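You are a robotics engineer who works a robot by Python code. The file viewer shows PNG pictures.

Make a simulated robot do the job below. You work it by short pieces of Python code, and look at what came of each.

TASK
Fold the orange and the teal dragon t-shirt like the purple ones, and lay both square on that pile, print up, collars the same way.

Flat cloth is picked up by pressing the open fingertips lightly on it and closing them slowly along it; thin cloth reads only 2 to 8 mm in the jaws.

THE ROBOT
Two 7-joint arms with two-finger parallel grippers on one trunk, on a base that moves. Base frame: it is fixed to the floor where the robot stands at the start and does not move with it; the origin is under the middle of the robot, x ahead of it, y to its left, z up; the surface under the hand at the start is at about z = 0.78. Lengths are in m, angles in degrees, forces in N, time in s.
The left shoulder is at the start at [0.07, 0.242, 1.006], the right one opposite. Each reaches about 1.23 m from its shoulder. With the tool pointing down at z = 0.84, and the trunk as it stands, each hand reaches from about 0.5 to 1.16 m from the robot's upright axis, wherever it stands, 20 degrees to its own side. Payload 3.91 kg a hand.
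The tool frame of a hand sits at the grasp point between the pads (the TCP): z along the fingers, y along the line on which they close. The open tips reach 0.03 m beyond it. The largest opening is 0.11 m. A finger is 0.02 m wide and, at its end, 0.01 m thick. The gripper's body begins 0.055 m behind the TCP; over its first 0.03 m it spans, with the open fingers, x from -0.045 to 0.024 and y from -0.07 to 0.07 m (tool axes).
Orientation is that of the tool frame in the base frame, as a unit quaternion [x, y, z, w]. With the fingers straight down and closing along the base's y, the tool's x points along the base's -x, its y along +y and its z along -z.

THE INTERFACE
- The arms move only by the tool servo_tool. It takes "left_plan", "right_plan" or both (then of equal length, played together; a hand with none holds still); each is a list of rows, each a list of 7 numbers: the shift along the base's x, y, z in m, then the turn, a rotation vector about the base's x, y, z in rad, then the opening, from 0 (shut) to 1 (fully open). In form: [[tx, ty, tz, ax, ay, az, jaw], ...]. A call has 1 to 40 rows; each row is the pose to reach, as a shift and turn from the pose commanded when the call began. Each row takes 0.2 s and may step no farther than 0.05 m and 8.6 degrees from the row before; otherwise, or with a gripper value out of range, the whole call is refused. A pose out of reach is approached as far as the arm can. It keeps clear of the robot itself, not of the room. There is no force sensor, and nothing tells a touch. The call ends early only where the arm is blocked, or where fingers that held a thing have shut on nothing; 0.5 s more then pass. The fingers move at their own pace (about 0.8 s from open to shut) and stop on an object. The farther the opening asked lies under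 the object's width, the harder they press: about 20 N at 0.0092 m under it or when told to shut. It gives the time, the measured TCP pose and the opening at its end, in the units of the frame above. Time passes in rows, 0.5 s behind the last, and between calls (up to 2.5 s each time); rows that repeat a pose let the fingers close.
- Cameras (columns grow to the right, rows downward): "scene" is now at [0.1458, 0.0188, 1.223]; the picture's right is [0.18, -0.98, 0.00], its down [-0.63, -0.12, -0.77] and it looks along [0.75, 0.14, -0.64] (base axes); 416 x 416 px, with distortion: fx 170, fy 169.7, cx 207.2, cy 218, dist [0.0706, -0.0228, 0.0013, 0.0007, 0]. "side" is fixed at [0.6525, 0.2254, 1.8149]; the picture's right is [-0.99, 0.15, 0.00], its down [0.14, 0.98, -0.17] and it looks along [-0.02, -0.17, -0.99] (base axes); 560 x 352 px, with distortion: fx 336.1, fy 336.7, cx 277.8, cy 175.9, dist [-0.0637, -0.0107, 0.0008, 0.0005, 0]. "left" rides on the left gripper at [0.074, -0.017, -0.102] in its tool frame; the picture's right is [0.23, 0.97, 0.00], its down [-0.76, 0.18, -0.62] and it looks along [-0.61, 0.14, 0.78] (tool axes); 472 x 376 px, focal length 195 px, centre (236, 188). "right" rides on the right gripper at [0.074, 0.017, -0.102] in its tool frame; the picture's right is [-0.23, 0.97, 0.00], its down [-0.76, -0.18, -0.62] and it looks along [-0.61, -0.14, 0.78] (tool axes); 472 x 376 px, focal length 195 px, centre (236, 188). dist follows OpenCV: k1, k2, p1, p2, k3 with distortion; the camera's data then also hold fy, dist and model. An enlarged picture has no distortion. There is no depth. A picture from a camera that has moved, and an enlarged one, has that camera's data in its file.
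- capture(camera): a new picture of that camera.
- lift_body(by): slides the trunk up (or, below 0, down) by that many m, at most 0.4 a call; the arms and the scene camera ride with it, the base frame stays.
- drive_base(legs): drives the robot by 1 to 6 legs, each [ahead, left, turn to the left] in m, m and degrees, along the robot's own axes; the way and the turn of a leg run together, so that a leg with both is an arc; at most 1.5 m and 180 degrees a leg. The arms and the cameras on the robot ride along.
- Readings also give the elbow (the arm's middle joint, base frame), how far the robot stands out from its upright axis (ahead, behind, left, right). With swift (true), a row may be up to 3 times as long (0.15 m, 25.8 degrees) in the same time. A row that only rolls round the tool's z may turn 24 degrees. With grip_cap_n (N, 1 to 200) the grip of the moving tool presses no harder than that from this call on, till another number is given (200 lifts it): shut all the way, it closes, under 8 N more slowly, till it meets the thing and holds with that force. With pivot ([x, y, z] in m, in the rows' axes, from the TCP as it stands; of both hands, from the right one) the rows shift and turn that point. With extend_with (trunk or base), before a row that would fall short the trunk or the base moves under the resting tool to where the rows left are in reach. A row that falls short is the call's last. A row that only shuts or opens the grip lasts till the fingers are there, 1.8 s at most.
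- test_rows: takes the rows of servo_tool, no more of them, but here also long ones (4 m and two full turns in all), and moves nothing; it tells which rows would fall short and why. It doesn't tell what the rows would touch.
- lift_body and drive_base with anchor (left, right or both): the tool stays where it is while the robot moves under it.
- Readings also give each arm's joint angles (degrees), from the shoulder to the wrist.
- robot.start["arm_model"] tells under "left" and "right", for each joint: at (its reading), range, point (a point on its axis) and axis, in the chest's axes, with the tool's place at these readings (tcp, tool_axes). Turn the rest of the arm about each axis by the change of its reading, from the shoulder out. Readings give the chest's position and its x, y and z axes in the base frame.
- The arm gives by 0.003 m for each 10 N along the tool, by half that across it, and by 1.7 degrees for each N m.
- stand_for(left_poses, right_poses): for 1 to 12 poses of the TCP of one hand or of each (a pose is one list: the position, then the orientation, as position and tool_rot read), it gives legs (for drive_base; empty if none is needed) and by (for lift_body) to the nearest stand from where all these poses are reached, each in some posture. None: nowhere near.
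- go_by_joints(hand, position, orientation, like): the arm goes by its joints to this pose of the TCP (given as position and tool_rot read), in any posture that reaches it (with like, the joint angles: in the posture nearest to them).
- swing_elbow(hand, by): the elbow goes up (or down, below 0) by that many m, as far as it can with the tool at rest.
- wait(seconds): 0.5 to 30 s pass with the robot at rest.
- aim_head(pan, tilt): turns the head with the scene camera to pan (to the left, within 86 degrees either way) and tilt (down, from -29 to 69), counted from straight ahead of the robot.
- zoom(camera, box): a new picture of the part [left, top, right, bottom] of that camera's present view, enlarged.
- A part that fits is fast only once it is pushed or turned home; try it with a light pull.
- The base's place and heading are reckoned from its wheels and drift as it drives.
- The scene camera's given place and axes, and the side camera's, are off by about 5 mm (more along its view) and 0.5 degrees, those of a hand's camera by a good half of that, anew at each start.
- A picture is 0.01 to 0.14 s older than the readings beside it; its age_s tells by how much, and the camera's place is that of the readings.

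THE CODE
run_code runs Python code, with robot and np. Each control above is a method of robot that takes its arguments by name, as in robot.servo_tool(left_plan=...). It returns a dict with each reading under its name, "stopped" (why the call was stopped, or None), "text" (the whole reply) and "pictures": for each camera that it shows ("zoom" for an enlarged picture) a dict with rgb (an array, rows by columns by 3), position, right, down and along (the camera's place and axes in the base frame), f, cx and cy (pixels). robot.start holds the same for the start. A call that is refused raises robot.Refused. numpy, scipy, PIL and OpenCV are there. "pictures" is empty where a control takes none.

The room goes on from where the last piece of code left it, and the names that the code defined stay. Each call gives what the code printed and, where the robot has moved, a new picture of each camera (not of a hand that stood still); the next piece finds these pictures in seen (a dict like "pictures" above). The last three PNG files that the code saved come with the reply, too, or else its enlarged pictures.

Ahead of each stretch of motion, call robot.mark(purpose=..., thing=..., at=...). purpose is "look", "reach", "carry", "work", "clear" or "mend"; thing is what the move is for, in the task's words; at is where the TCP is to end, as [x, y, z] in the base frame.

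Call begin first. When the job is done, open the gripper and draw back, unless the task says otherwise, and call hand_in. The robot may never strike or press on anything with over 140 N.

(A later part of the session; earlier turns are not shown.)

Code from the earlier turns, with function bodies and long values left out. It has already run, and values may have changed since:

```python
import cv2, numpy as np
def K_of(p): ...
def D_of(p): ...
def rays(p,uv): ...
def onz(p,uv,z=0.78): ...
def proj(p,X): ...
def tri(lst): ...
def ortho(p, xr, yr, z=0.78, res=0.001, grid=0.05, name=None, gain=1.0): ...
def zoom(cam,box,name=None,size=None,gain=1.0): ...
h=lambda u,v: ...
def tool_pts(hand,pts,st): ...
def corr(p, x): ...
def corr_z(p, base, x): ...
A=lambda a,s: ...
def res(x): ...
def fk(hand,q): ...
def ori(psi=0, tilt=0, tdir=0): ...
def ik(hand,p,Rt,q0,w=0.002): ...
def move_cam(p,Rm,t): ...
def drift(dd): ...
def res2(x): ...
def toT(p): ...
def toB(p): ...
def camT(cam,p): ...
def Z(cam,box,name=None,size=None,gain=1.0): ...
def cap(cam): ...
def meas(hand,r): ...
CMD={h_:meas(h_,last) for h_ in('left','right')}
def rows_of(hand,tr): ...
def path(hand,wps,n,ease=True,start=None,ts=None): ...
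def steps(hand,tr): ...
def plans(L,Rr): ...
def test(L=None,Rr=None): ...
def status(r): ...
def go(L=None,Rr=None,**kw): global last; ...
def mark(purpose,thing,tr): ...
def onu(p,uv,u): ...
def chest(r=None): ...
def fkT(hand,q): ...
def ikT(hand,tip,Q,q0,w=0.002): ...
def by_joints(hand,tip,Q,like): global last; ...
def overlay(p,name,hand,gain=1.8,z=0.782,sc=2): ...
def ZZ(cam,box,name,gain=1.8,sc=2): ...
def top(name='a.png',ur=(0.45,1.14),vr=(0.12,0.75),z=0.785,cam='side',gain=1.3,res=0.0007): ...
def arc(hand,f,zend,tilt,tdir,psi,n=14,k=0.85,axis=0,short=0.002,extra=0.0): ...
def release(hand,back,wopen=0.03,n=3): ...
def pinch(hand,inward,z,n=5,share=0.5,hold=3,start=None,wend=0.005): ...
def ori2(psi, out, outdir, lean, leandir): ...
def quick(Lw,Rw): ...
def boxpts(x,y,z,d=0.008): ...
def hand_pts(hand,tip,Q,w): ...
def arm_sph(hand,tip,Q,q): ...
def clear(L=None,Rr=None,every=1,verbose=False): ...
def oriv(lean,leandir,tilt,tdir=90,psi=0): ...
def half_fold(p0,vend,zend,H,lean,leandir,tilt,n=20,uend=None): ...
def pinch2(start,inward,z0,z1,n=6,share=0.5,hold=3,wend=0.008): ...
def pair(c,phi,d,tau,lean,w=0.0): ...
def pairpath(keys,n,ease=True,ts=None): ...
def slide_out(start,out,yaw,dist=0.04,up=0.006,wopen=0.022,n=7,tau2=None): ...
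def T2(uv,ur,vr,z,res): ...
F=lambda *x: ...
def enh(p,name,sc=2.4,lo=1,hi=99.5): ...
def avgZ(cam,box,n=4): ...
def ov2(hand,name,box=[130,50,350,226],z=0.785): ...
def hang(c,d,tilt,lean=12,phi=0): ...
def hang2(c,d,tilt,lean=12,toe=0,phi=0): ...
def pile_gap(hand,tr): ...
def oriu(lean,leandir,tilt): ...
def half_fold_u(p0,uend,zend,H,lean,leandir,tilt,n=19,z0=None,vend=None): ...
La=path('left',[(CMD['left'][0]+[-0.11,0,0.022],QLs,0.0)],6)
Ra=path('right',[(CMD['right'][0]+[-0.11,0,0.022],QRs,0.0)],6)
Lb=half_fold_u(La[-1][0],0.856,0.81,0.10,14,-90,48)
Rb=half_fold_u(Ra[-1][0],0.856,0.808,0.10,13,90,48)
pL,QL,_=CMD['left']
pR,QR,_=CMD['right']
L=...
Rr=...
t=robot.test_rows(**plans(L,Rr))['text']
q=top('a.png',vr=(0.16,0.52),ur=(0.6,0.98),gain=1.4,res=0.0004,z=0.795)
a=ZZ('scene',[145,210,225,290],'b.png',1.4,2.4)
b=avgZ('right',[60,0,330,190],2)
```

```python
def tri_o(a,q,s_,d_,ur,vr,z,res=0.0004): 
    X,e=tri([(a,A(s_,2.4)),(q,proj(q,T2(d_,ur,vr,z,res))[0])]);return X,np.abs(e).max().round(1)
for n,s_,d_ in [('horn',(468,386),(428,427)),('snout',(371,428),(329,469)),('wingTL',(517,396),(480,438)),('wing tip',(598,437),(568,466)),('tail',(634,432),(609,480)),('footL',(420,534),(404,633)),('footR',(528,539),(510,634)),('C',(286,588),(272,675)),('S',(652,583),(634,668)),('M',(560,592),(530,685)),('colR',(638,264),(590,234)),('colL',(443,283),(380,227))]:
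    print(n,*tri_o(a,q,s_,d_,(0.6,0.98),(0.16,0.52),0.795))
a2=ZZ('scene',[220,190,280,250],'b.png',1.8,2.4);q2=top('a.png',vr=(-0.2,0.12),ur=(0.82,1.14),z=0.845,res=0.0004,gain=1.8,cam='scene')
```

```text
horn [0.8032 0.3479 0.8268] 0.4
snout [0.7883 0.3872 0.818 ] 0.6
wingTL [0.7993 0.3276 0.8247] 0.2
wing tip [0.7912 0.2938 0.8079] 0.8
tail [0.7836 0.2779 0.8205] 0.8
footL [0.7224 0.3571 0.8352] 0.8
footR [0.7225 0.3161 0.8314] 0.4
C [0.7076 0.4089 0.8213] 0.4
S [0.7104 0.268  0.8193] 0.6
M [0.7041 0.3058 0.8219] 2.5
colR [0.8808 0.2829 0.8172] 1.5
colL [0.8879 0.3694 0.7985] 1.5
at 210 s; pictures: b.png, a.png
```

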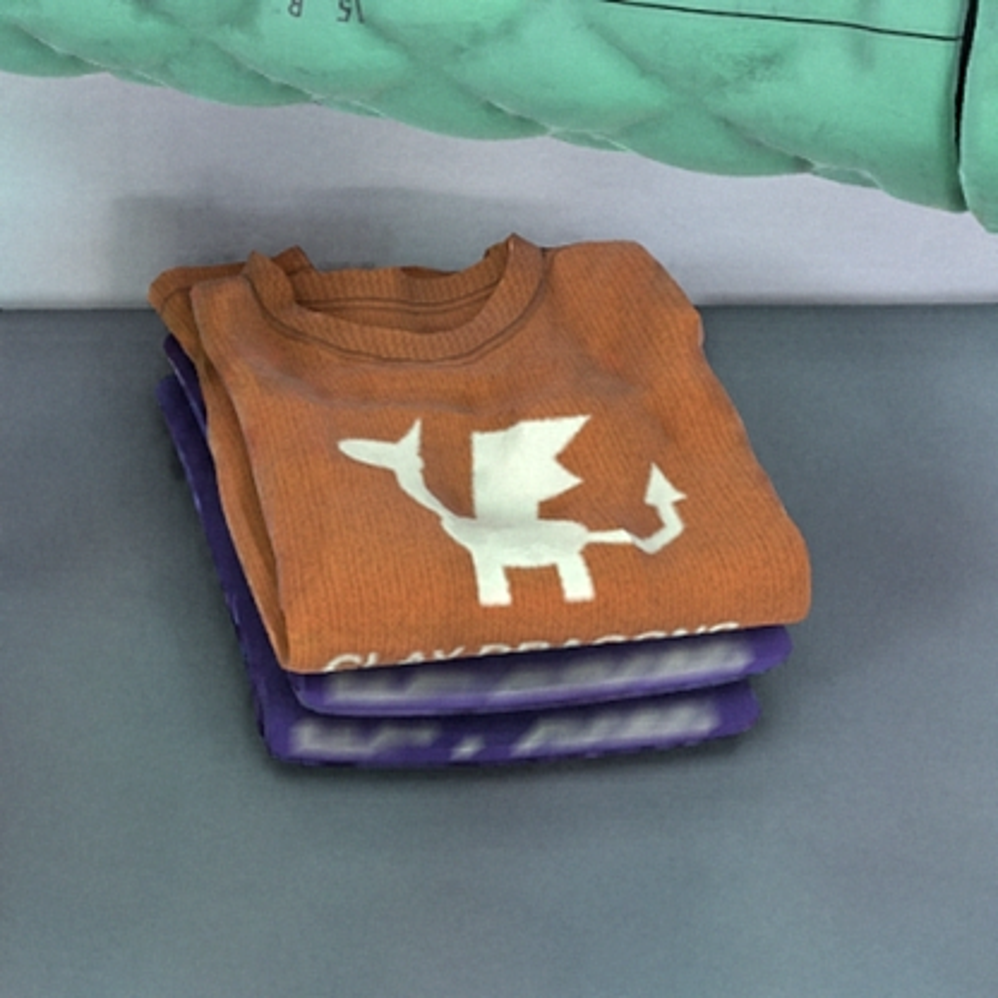

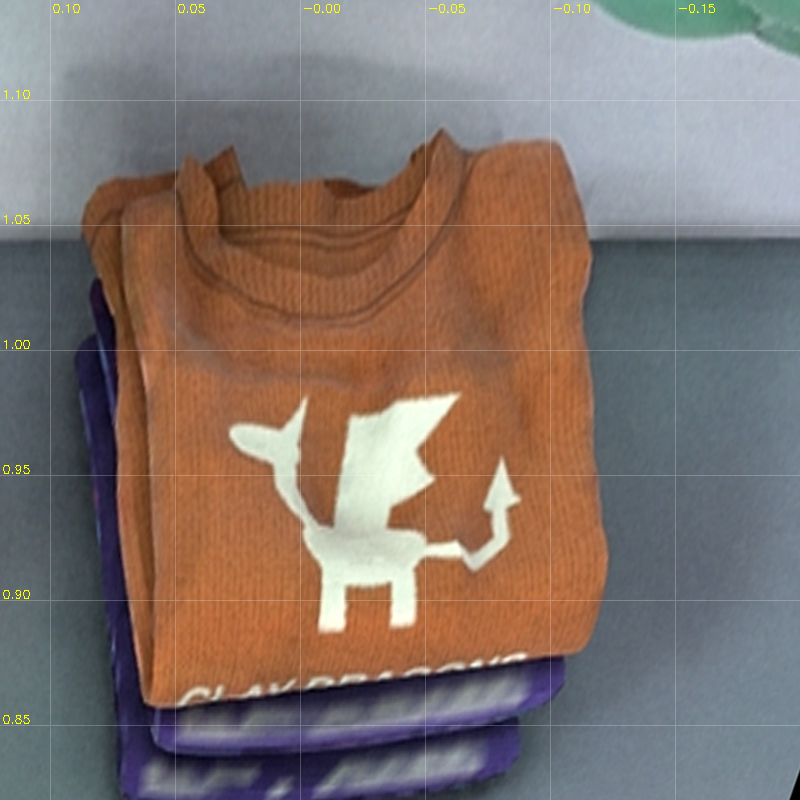

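```python
PL,PR=pair((0.83,0.3395,0.83),0,0.149,11,0,0.044)
L=path('left',[((0.875,0.44,0.865),ori2(-45,13,-90,4,180),0.044),((0.83,0.414,0.828),PL[1],0.044)],15)
Rr=path('right',[((0.875,0.24,0.865),ori2(-45,13,90,4,180),0.042),((0.83,0.2655,0.826),PR[1],0.042)],15)
g_=clear(L,Rr,2);print(steps('left',L),steps('right',Rr),pile_gap('right',Rr))
t=robot.test_rows(**plans(L,Rr))['text'];print(t)
if 'fall short' not in t and g_>0.02:
    mark('reach','folded teal t-shirt, side edges',L); r=go(L,Rr)
    a=ov2('left','b.png');b=ov2('right','c.png')
```

```text
gap (np.float64(0.061), 14, 'hand-hand') body over table 0.100 wall 0.110 sill 0.081 ik err 0.000 q end [  80.   46. -104.  100.   86.  -61.   53.] [  79.   24. -103.   93.  -97.   63. -110.]
(np.float64(0.01), np.float64(7.9)) (np.float64(0.0107), np.float64(8.6)) 0.093
every row is in reach
left tip [0.8301 0.4135 0.8277] err mm [ 0.1 -0.5 -0.3] rot 0.2 w 0.0439 [82.1, 46.5, -106.0, 100.9, 86.2, -60.5, 54.6]
right tip [0.8289 0.2641 0.828 ] err mm [-1.1 -1.4  2. ] rot 0.2 w 0.0415 [79.3, 25.1, -102.1, 94.5, -98.2, 63.6, -109.3]
at 214 s; pictures: scene, right, left, side, b.png, c.png
```

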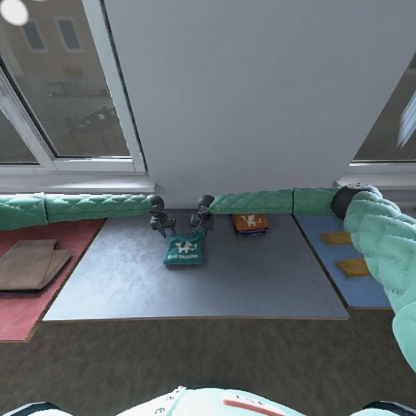

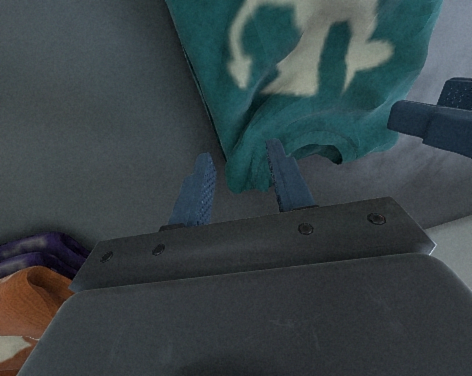

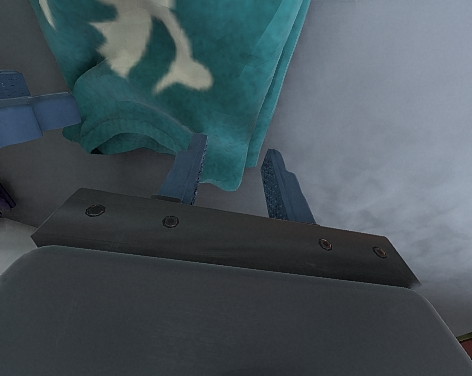

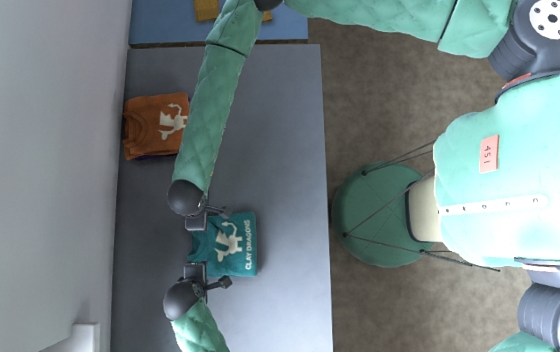

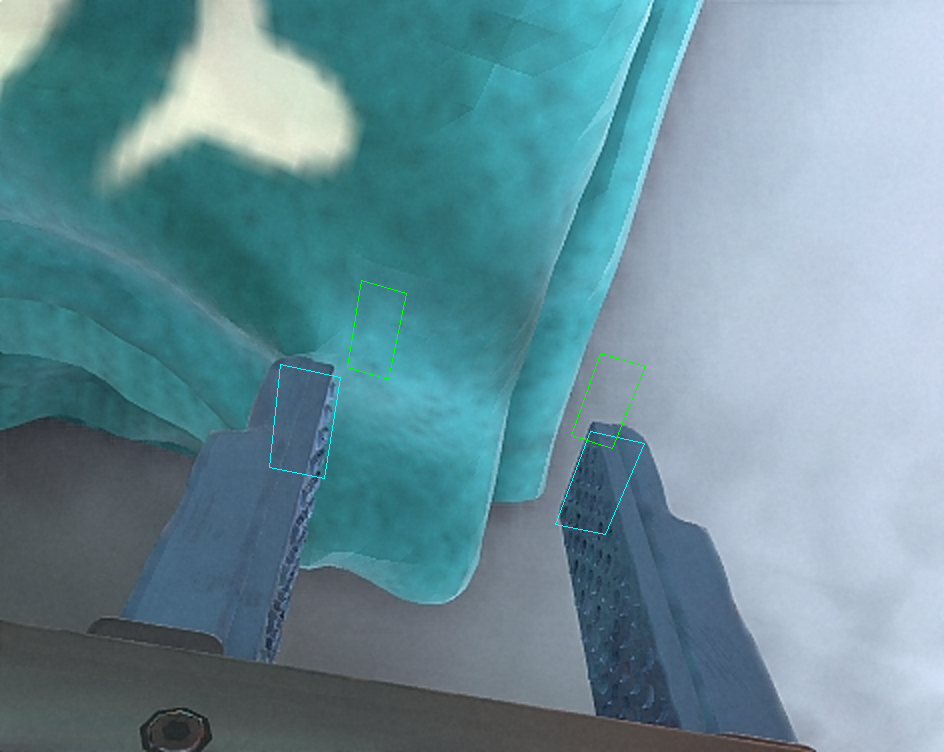

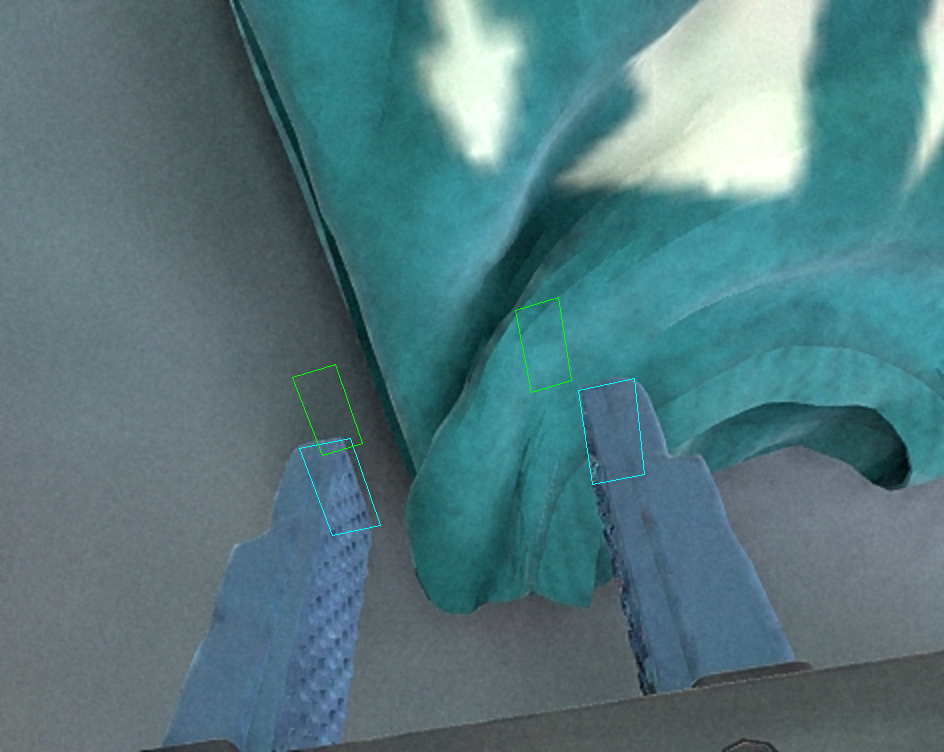

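```python
L=path('left',[((0.826,0.414,0.7858),PL[1],0.044)],5);Rr=path('right',[((0.826,0.268,0.7835),PR[1],0.042)],5)
L+=pinch2(L[-1],(0,-1,0),0.7858,0.783,share=0.42);Rr+=pinch2(Rr[-1],(0,1,0),0.7835,0.7808,share=0.42)
g_=clear(L,Rr,4)
if g_>0.015:
    r=go(L,Rr)
    a=ov2('left','b.png',box=[110,30,370,238]);b=ov2('right','c.png',box=[110,30,370,238]);q=top('a.png',vr=(0.16,0.52),ur=(0.6,0.98),gain=1.4,res=0.0004,z=0.795)
```

```text
gap (np.float64(0.029), 12, 'hand-hand') body over table 0.057 wall 0.248 sill 0.197 ik err 0.000 q end [  79.   44. -107.   98.   85.  -58.   54.] [  76.   22. -103.   90. -100.   61. -110.]
left tip [0.8261 0.3974 0.7874] err mm [ 0.1 -1.5  4.4] rot 0.3 w 0.0088 [79.6, 44.2, -107.0, 98.9, 84.2, -57.8, 55.1]
right tip [0.8257 0.2818 0.7862] err mm [-0.3 -0.5  5.4] rot 0.3 w 0.0082 [76.5, 22.6, -102.8, 91.2, -100.0, 61.7, -109.4]
at 218 s; pictures: scene, right, left, side, b.png, c.png, a.png
```

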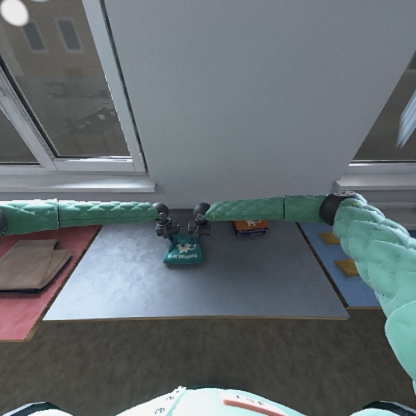

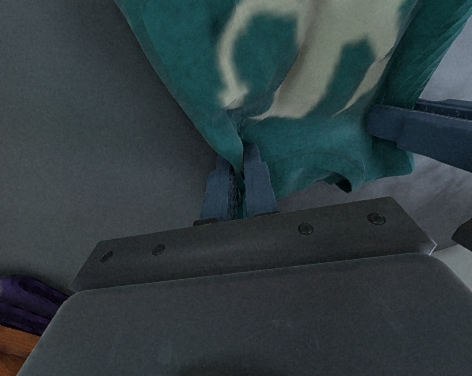

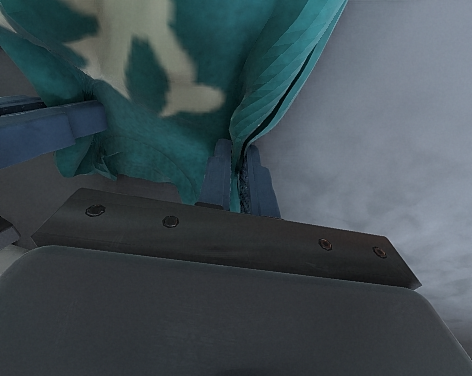

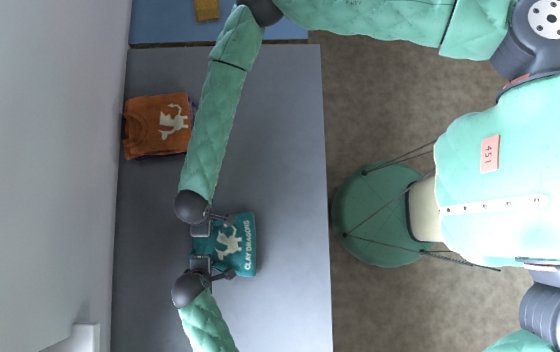

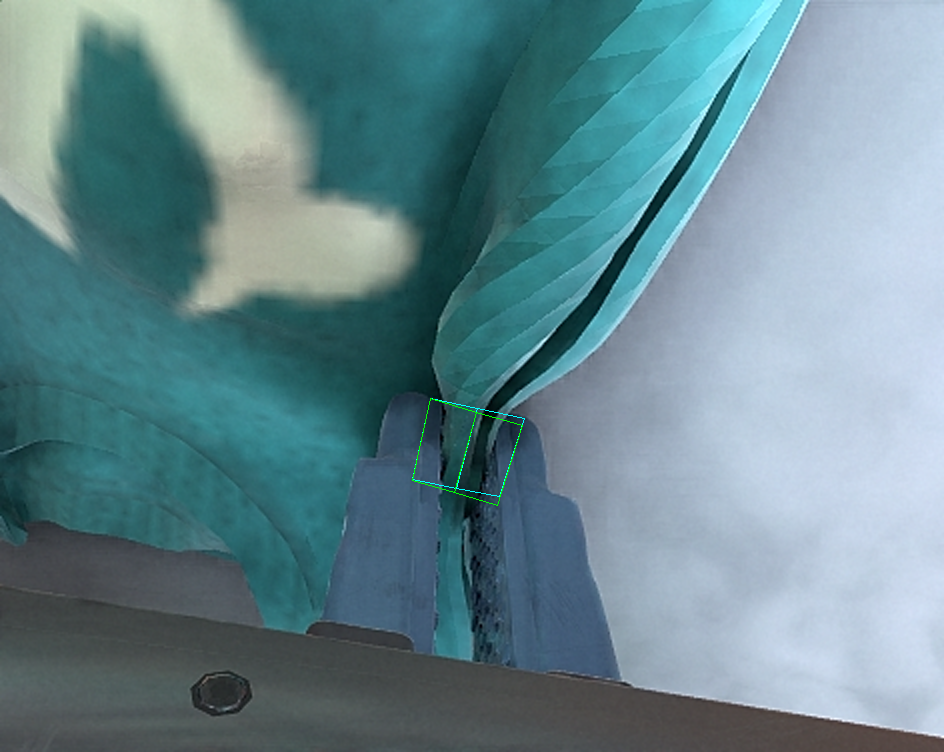

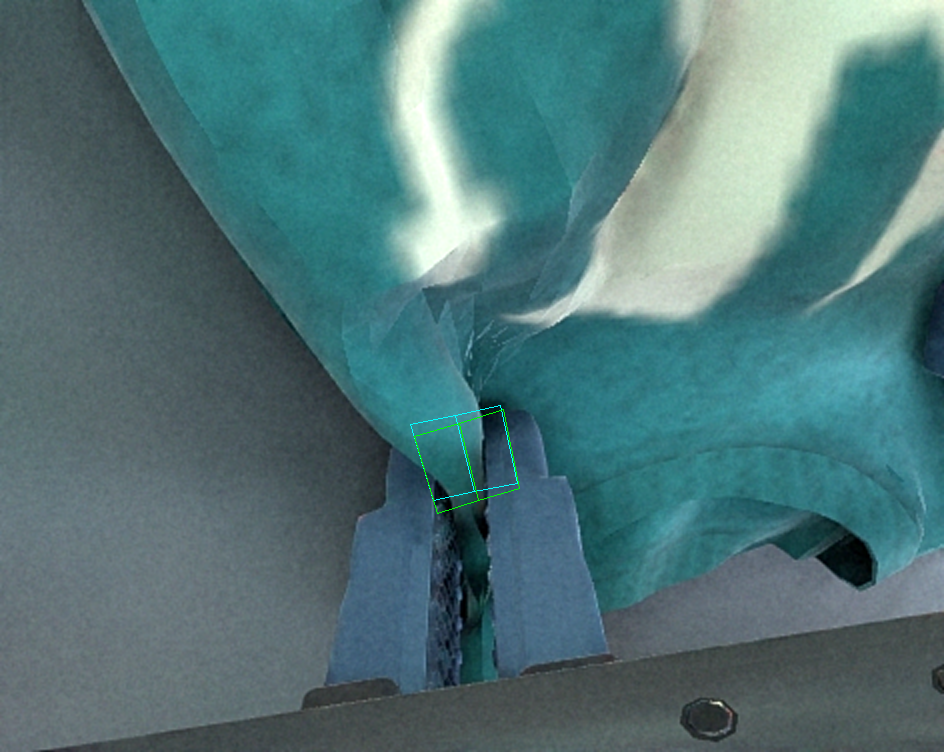

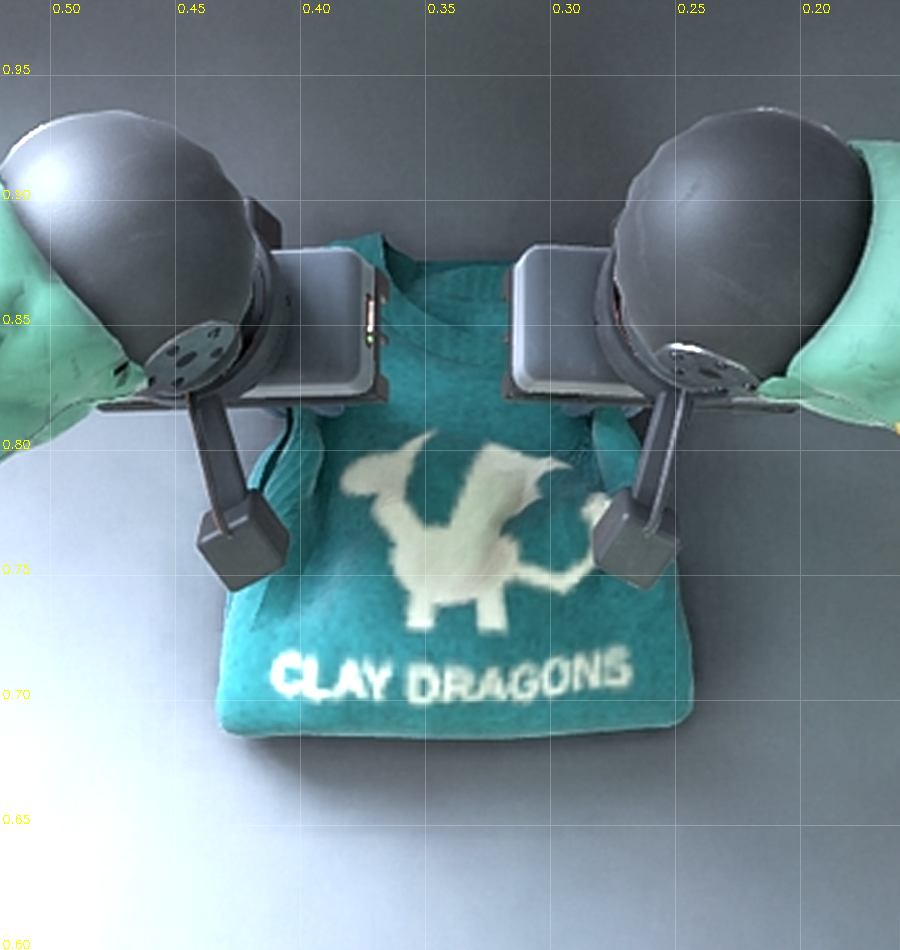

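```python
print(CMD['left'][0],CMD['right'][0])
K0=((0.826,0.3406,0.783),0,0.1166,11,0)
K1=((0.832,0.335,0.87),0.5,0.117,14,2)
K2=((0.89,0.235,0.97),2,0.118,16,3)
L,Rr=pairpath([K0,K1,K2],10)
g_=clear(L,Rr,3);print(steps('left',L),steps('right',Rr))
mark('carry','folded teal t-shirt to the pile',L); r=go(L,Rr)
a=ZZ('scene',[160,165,280,285],'a.png',1.5,2.4);b=ZZ('side',[100,110,270,270],'b.png',1.5)
```

```text
[0.826  0.3989 0.783 ] [0.826  0.2823 0.7808]
gap (np.float64(0.031), 0, 'hand-hand') body over table 0.077 wall 0.190 sill 0.204 ik err 0.000 q end [  88.   38. -100.   97.   93.  -64.   60.] [  85.   34.  -95.   95.  -89.   67. -122.]
(np.float64(0.033), np.float64(1.1)) (np.float64(0.0336), np.float64(1.0))
left tip [0.8881 0.2928 0.9702] err mm [ 0.2 -1.2  0.2] rot 0.2 w 0.0071 [89.0, 38.2, -99.8, 98.5, 92.2, -63.8, 61.5]
right tip [0.8906 0.1748 0.9723] err mm [-1.4 -1.2  2.3] rot 0.2 w 0.0065 [85.6, 34.9, -95.0, 96.5, -89.1, 67.2, -121.0]
at 221 s; pictures: scene, right, left, side, a.png, b.png
```

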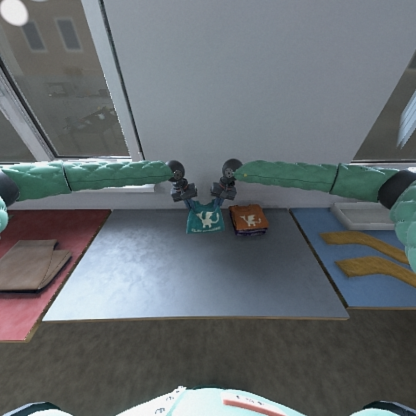

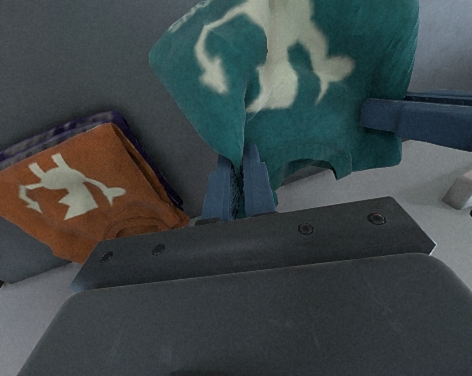

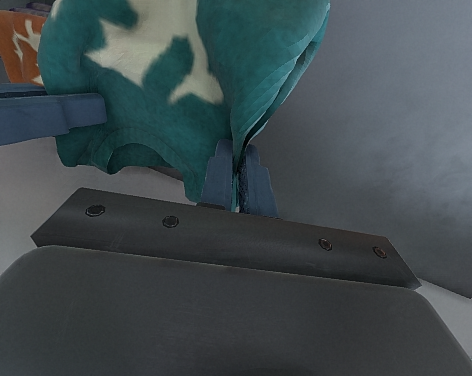

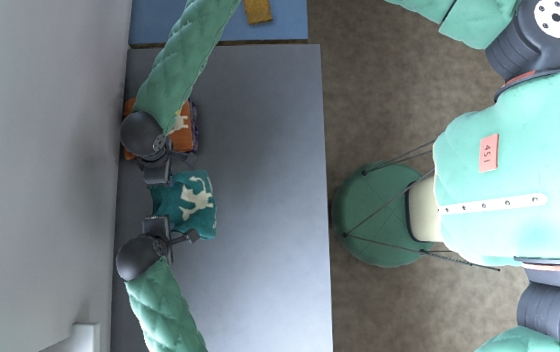

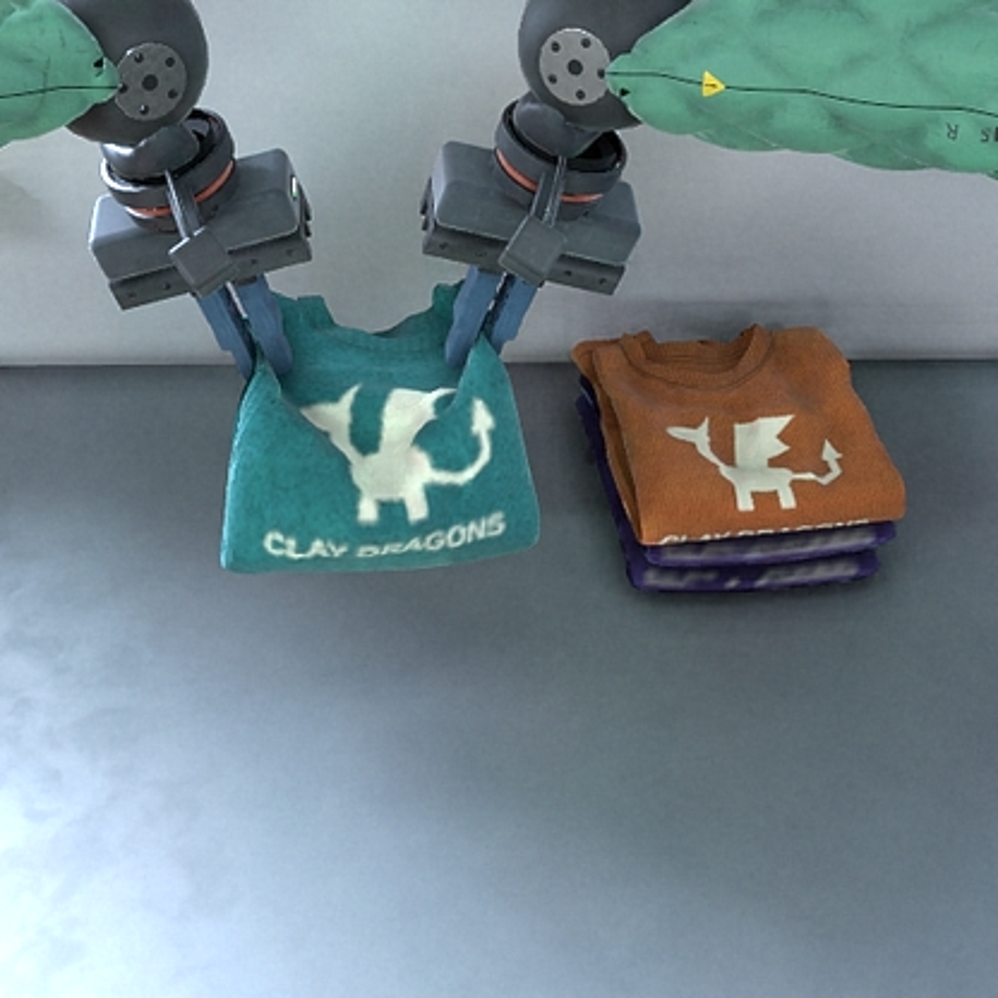

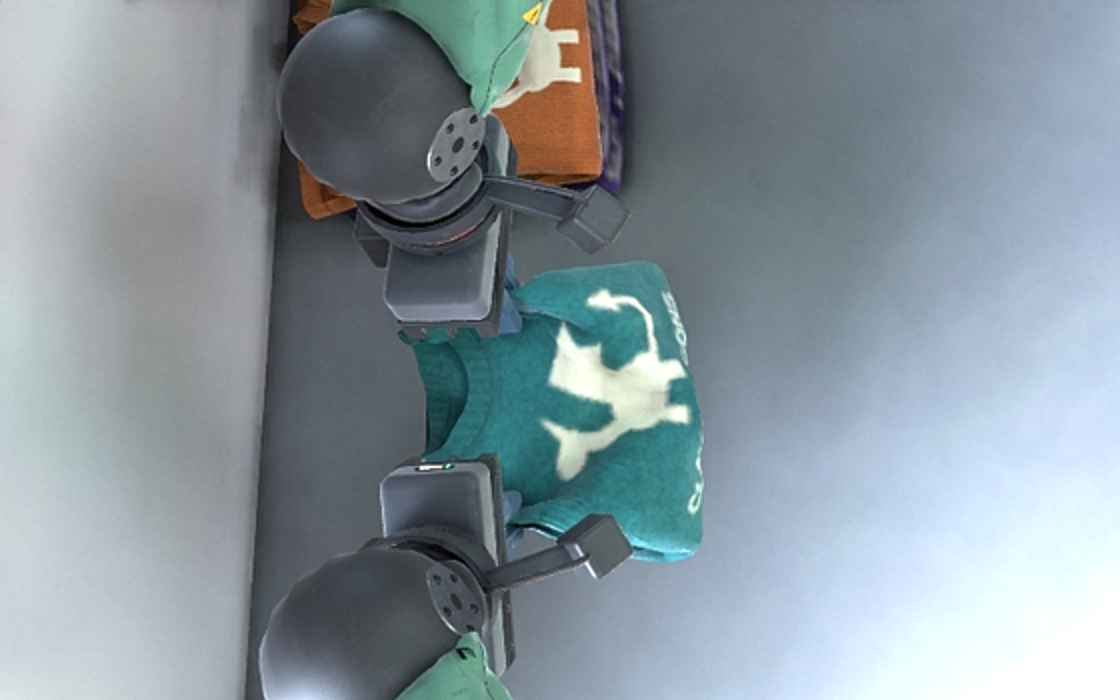

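```python
print(tri([(a,A((224,568),2.4)),(b,A((698,555),2))]))
print(tri([(a,A((538,545),2.4)),(b,A((660,268),2))]))
top('a.png',vr=(-0.2,0.12),ur=(0.82,1.14),z=0.85,res=0.0004,gain=1.8)
from PIL import Image
Image.fromarray(cap('scene')['rgb']).resize((832,832)).save('b.png')
Image.fromarray(cap('side')['rgb']).resize((1120,704)).save('c.png')
```

```text
(array([0.7867, 0.3181, 0.9018]), [array([-0.032 ,  0.0055]), array([-0.0068, -0.0356])])
(array([0.8167, 0.1331, 0.8878]), [array([-0.045 ,  0.0087]), array([-0.0045, -0.0501])])
at 221 s; pictures: a.png, b.png, c.png
```

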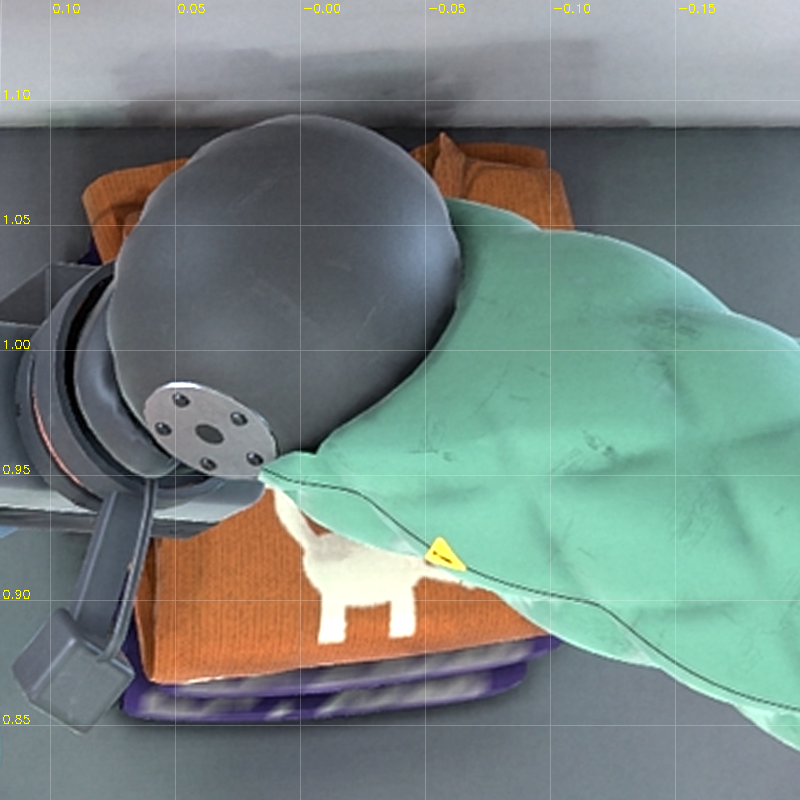

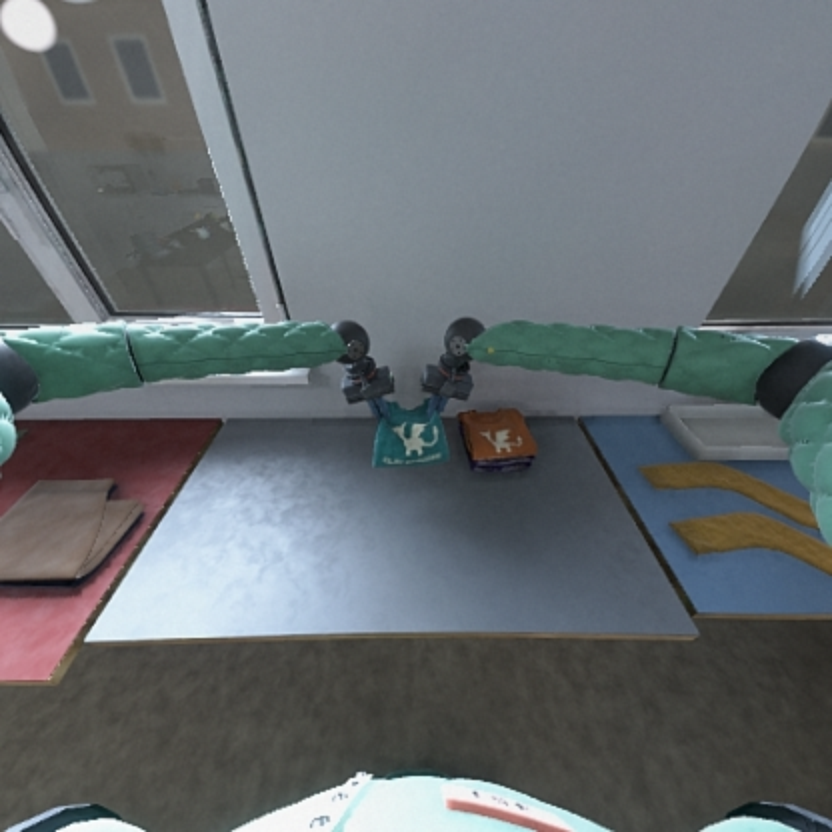

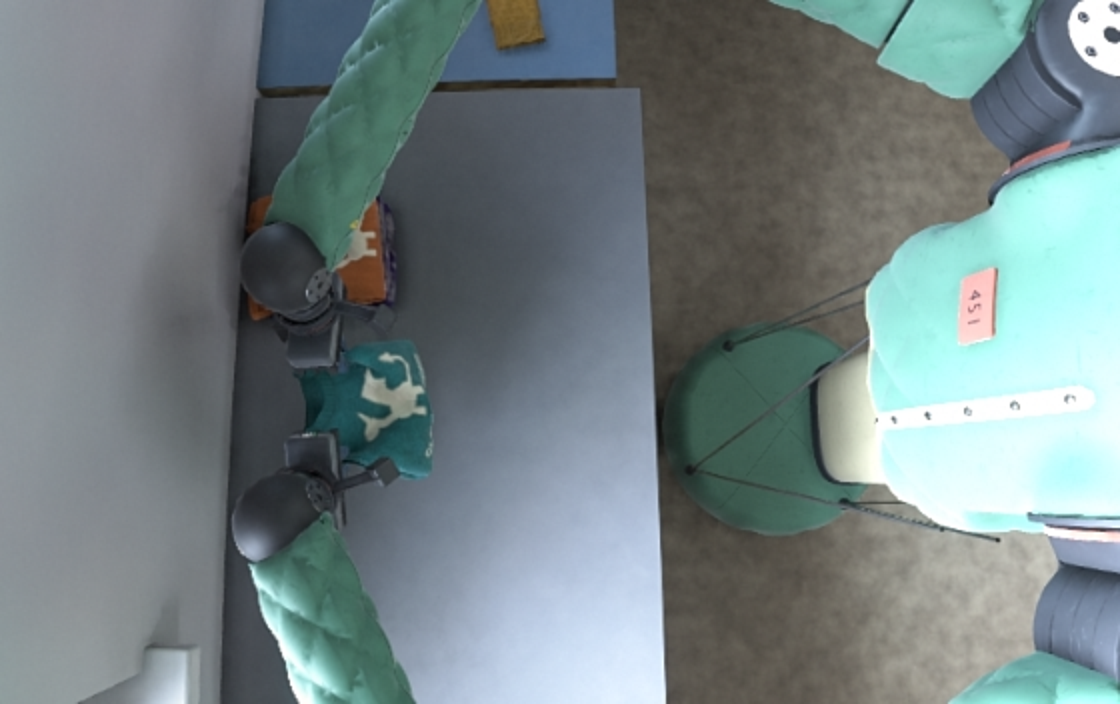

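```python
K3=((0.985,-0.020,0.972),3,0.118,18,3)
L,Rr=pairpath([K2,((0.925,0.11,0.98),2.5,0.118,17,3),K3],12)
print(steps('left',L),steps('right',Rr)); clear(L,Rr,3)
K4=((1.024,-0.020,0.868),4,0.124,45,0)
L2,R2=pairpath([K3,((0.99,-0.02,0.935),3,0.118,26,2),((1.01,-0.02,0.895),3.5,0.12,37,1),K4],12)
t=robot.test_rows(**plans(L+L2,Rr+R2))['text']; print(t[:900])
clear(L+L2,Rr+R2,3)
```

```text
(np.float64(0.0333), np.float64(0.3)) (np.float64(0.0336), np.float64(0.3))
gap (np.float64(0.045), 0, 'hand-hand') body over table 0.242 wall 0.093 sill 0.225 ik err 0.000 q end [ 86.  10. -97.  69.  95. -64.  61.] [  83.   46.  -91.   79.  -79.   71. -152.]
right hand would fall short: row 23, 24 (row 23: joint 7 at its end (1 is at the shoulder); short by 0.006 m and 2.0 degrees; another posture of the arm reaches the last pose; with extend_with the robot looks for a place from which the rows are in reach)
gap (np.float64(0.045), 0, 'hand-hand') body over table 0.097 wall 0.038 sill 0.213 ik err 0.007 q end [ 69.  12. -83.  60. 107. -49.  36.] [  51.   31.  -37.   59.  -90.   88. -169.]
at 221 s; pictures: scene, side
```

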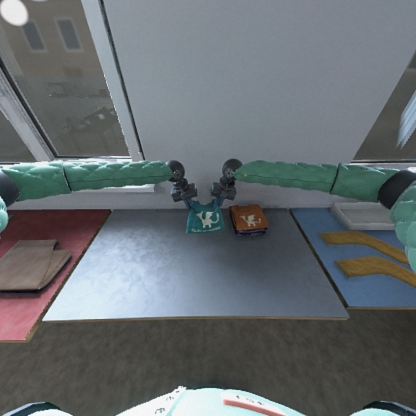

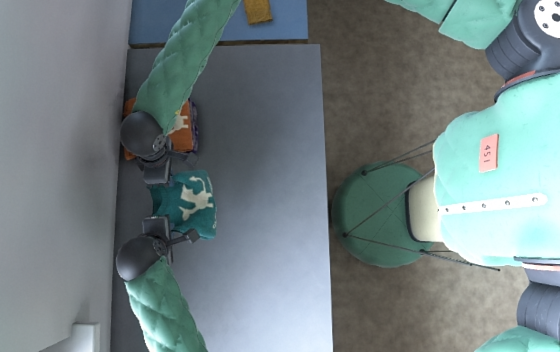

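```python
for ph,ta,le in [(3,45,0),(3,42,0),(3,45,4),(3,42,4),(3,45,-4),(2,45,0),(3,40,0),(3,45,8)]:
    K4=((1.024,-0.020,0.868),ph,0.124,ta,le)
    L2,R2=pairpath([K3,((0.99,-0.02,0.935),3,0.118,26,2),((1.01,-0.02,0.895),3,0.12,37,le/2),K4],12)
    t=robot.test_rows(**plans(L+L2,Rr+R2))['text']; print(ph,ta,le,t[:200])
```

```text
3 45 0 right hand would fall short: row 23, 24 (row 23: joint 7 at its end (1 is at the shoulder); short by 0.003 m and 1.0 degrees; another posture of the arm reaches the last pose; with extend_with the rob
3 42 0 every row is in reach
3 45 4 every row is in reach
3 42 4 every row is in reach
3 45 -4 right hand would fall short: row 22, 23, 24 (row 22: joint 7 at its end (1 is at the shoulder); short by 0.004 m and 1.0 degrees; another posture of the arm reaches the last pose; with extend_with the
2 45 0 right hand would fall short: row 24 (row 24: joint 7 at its end (1 is at the shoulder); short by 0.003 m and 1.0 degrees; another posture of the arm reaches the last pose; with extend_with the robot l
3 40 0 every row is in reach
3 45 8 every row is in reach
at 221 s; pictures: scene, side
```

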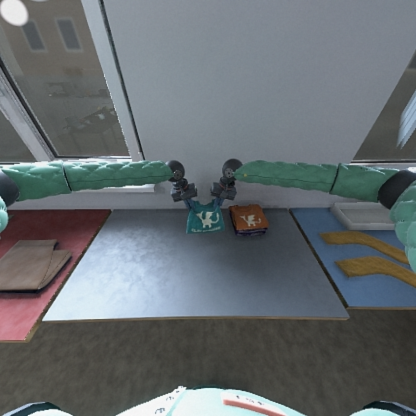

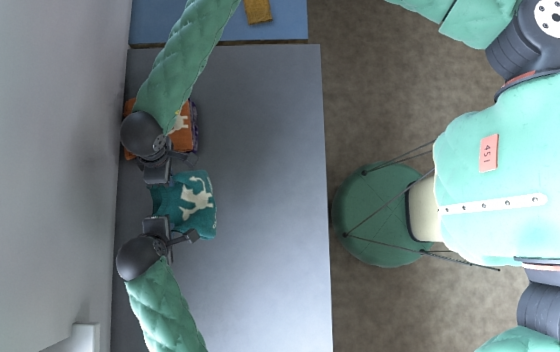

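```python
mark('carry','teal dragon t-shirt',L)
r=go(L,Rr)
print(r['text'][:100])
a=ZZ('scene',[210,165,290,245],'a.png',1.8,2)
b=ZZ('side',[100,60,260,200],'b.png',1.6,2)
print(a['rgb'].shape,b['rgb'].shape)
```

```text
left tip [0.9822 0.0385 0.9719] err mm [ 0.3 -0.4 -0.1] rot 0.3 w 0.0071 [86.5, 10.7, -96.6, 70.8, 94.5, -64.3, 62.5]
right tip [ 0.9876 -0.0797  0.9739] err mm [-0.5 -0.8  1.9] rot 0.2 w 0.0065 [84.0, 46.5, -91.7, 80.9, -79.4, 71.2, -151.0]
time_s: 224.1
left_position: [0.9767, -0.0802, 1.0004]
left_tool_rot: [0.034, 0.987, -0.157, 0.018]

(416, 416, 3) (350, 560, 3)
at 224 s; pictures: scene, right, left, side, a.png, b.png
```

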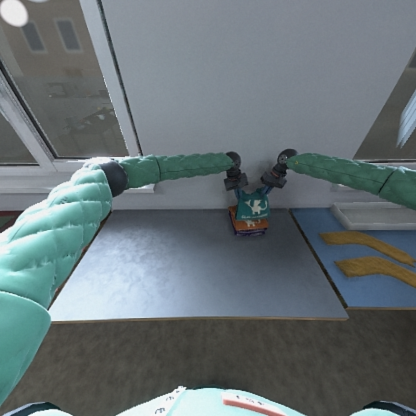

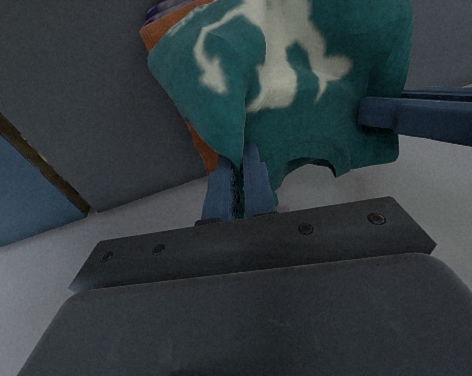

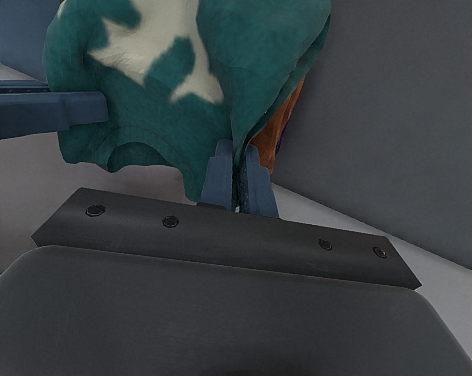

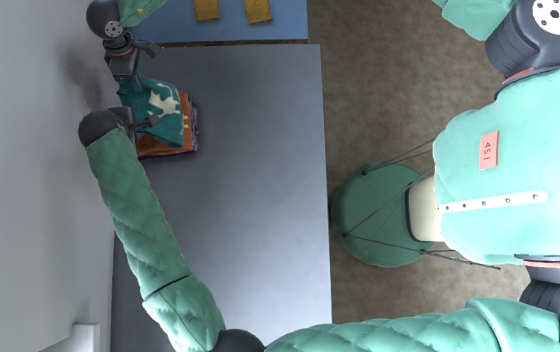

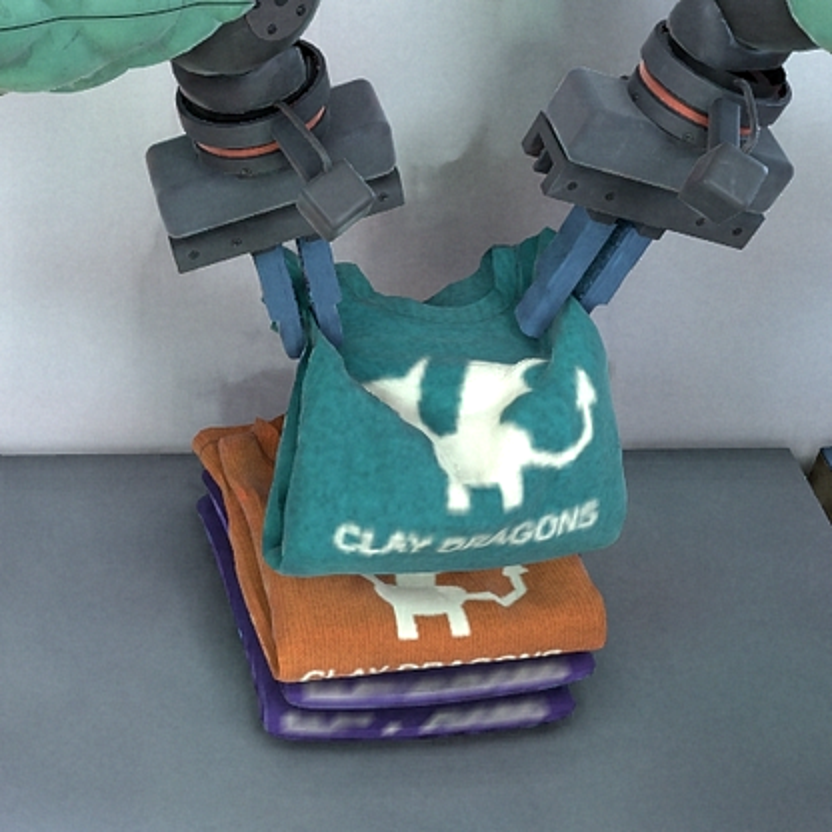

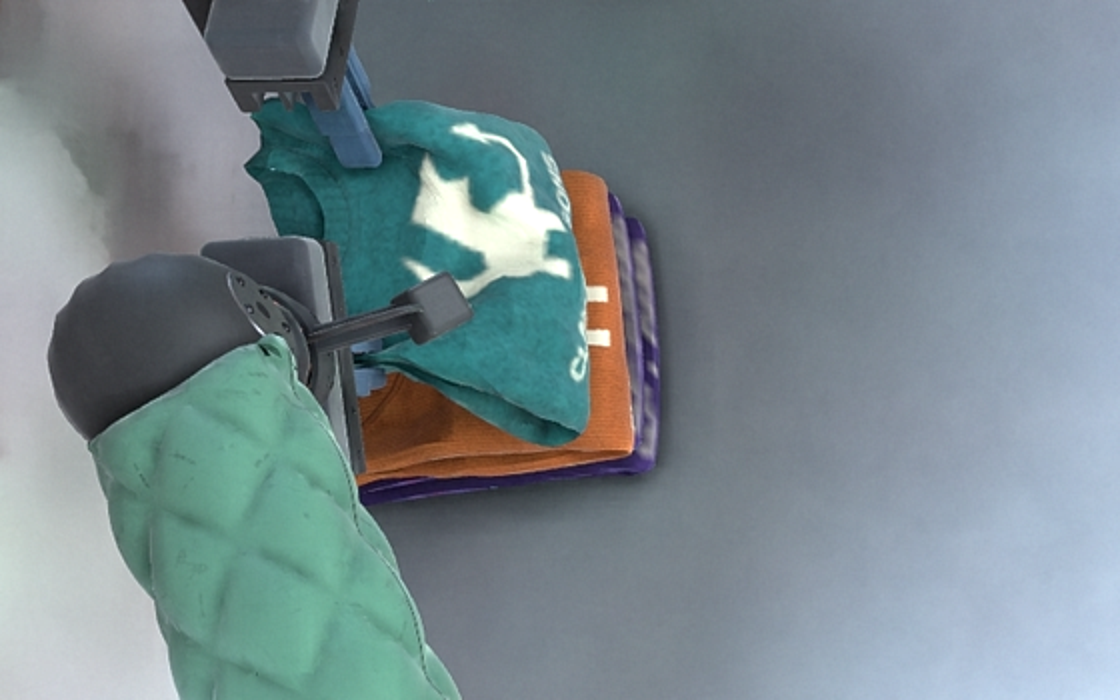

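```python
for n,p1,p2 in [('tealL',(275,572),(575,440)),('tealR',(622,538),(535,130)),('orL',(278,678),(631,453)),('orR',(605,645),(600,177)),('purL',(272,735),(652,470)),('purR',(572,712),(640,220)),('tealC',(450,568),(586,290))]:
    X,e=tri([(a,A(p1,2)),(b,A(p2,2))]); print(n,X,np.round(e,1))
```

```text
tealL [0.8896 0.0632 0.8923] [[-0.1  0. ]
 [-0.  -0.1]]
tealR [ 0.9214 -0.1281  0.886 ] [[ 2.9 -0.7]
 [ 0.   2.5]]
orL [0.8726 0.0566 0.8315] [[ 0.5 -0.1]
 [ 0.   0.4]]
orR [ 0.8976 -0.1244  0.8291] [[ 1.2 -0.3]
 [ 0.   1. ]]
purL [0.8699 0.0564 0.7892] [[-0.2  0. ]
 [-0.  -0.2]]
purR [ 0.8803 -0.1095  0.7947] [[ 1.  -0.2]
 [ 0.   0.8]]
tealC [ 0.8838 -0.0246  0.8997] [[ 0.3 -0.1]
 [ 0.   0.2]]
at 224 s; pictures: none, as the robot has not moved
```

```python
K4=((1.023,-0.020,0.872),3,0.124,45,4)
L2,R2=pairpath([K3,((0.979,-0.021,0.938),3,0.118,24,3),((1.005,-0.0205,0.90),3,0.12,36,3.5),K4],13)
print(steps('left',L2),steps('right',R2))
t=robot.test_rows(**plans(L2,R2))['text']; print(t[:200])
assert 'fall short' not in t
mark('carry','teal dragon t-shirt',L2)
r=go(L2,R2)
a=ZZ('scene',[215,175,295,255],'a.png',1.8,2)
b=ZZ('side',[100,60,260,200],'b.png',1.6,2)
top('c.png',vr=(-0.2,0.12),ur=(0.82,1.14),z=0.87,res=0.0004,gain=1.8)
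```

```text
(np.float64(0.0138), np.float64(3.3)) (np.float64(0.0138), np.float64(3.3))
every row is in reach
left tip [1.02   0.0411 0.8716] err mm [ 0.3 -0.8 -0.4] rot 0.2 w 0.0071 [70.6, 14.4, -85.5, 64.4, 103.8, -44.7, 40.4]
right tip [ 1.0257 -0.0826  0.8728] err mm [-0.6 -0.6  0.8] rot 0.2 w 0.0065 [52.8, 36.4, -46.2, 62.7, -81.2, 79.3, -170.8]
at 227 s; pictures: scene, right, left, side, a.png, b.png, c.png
```

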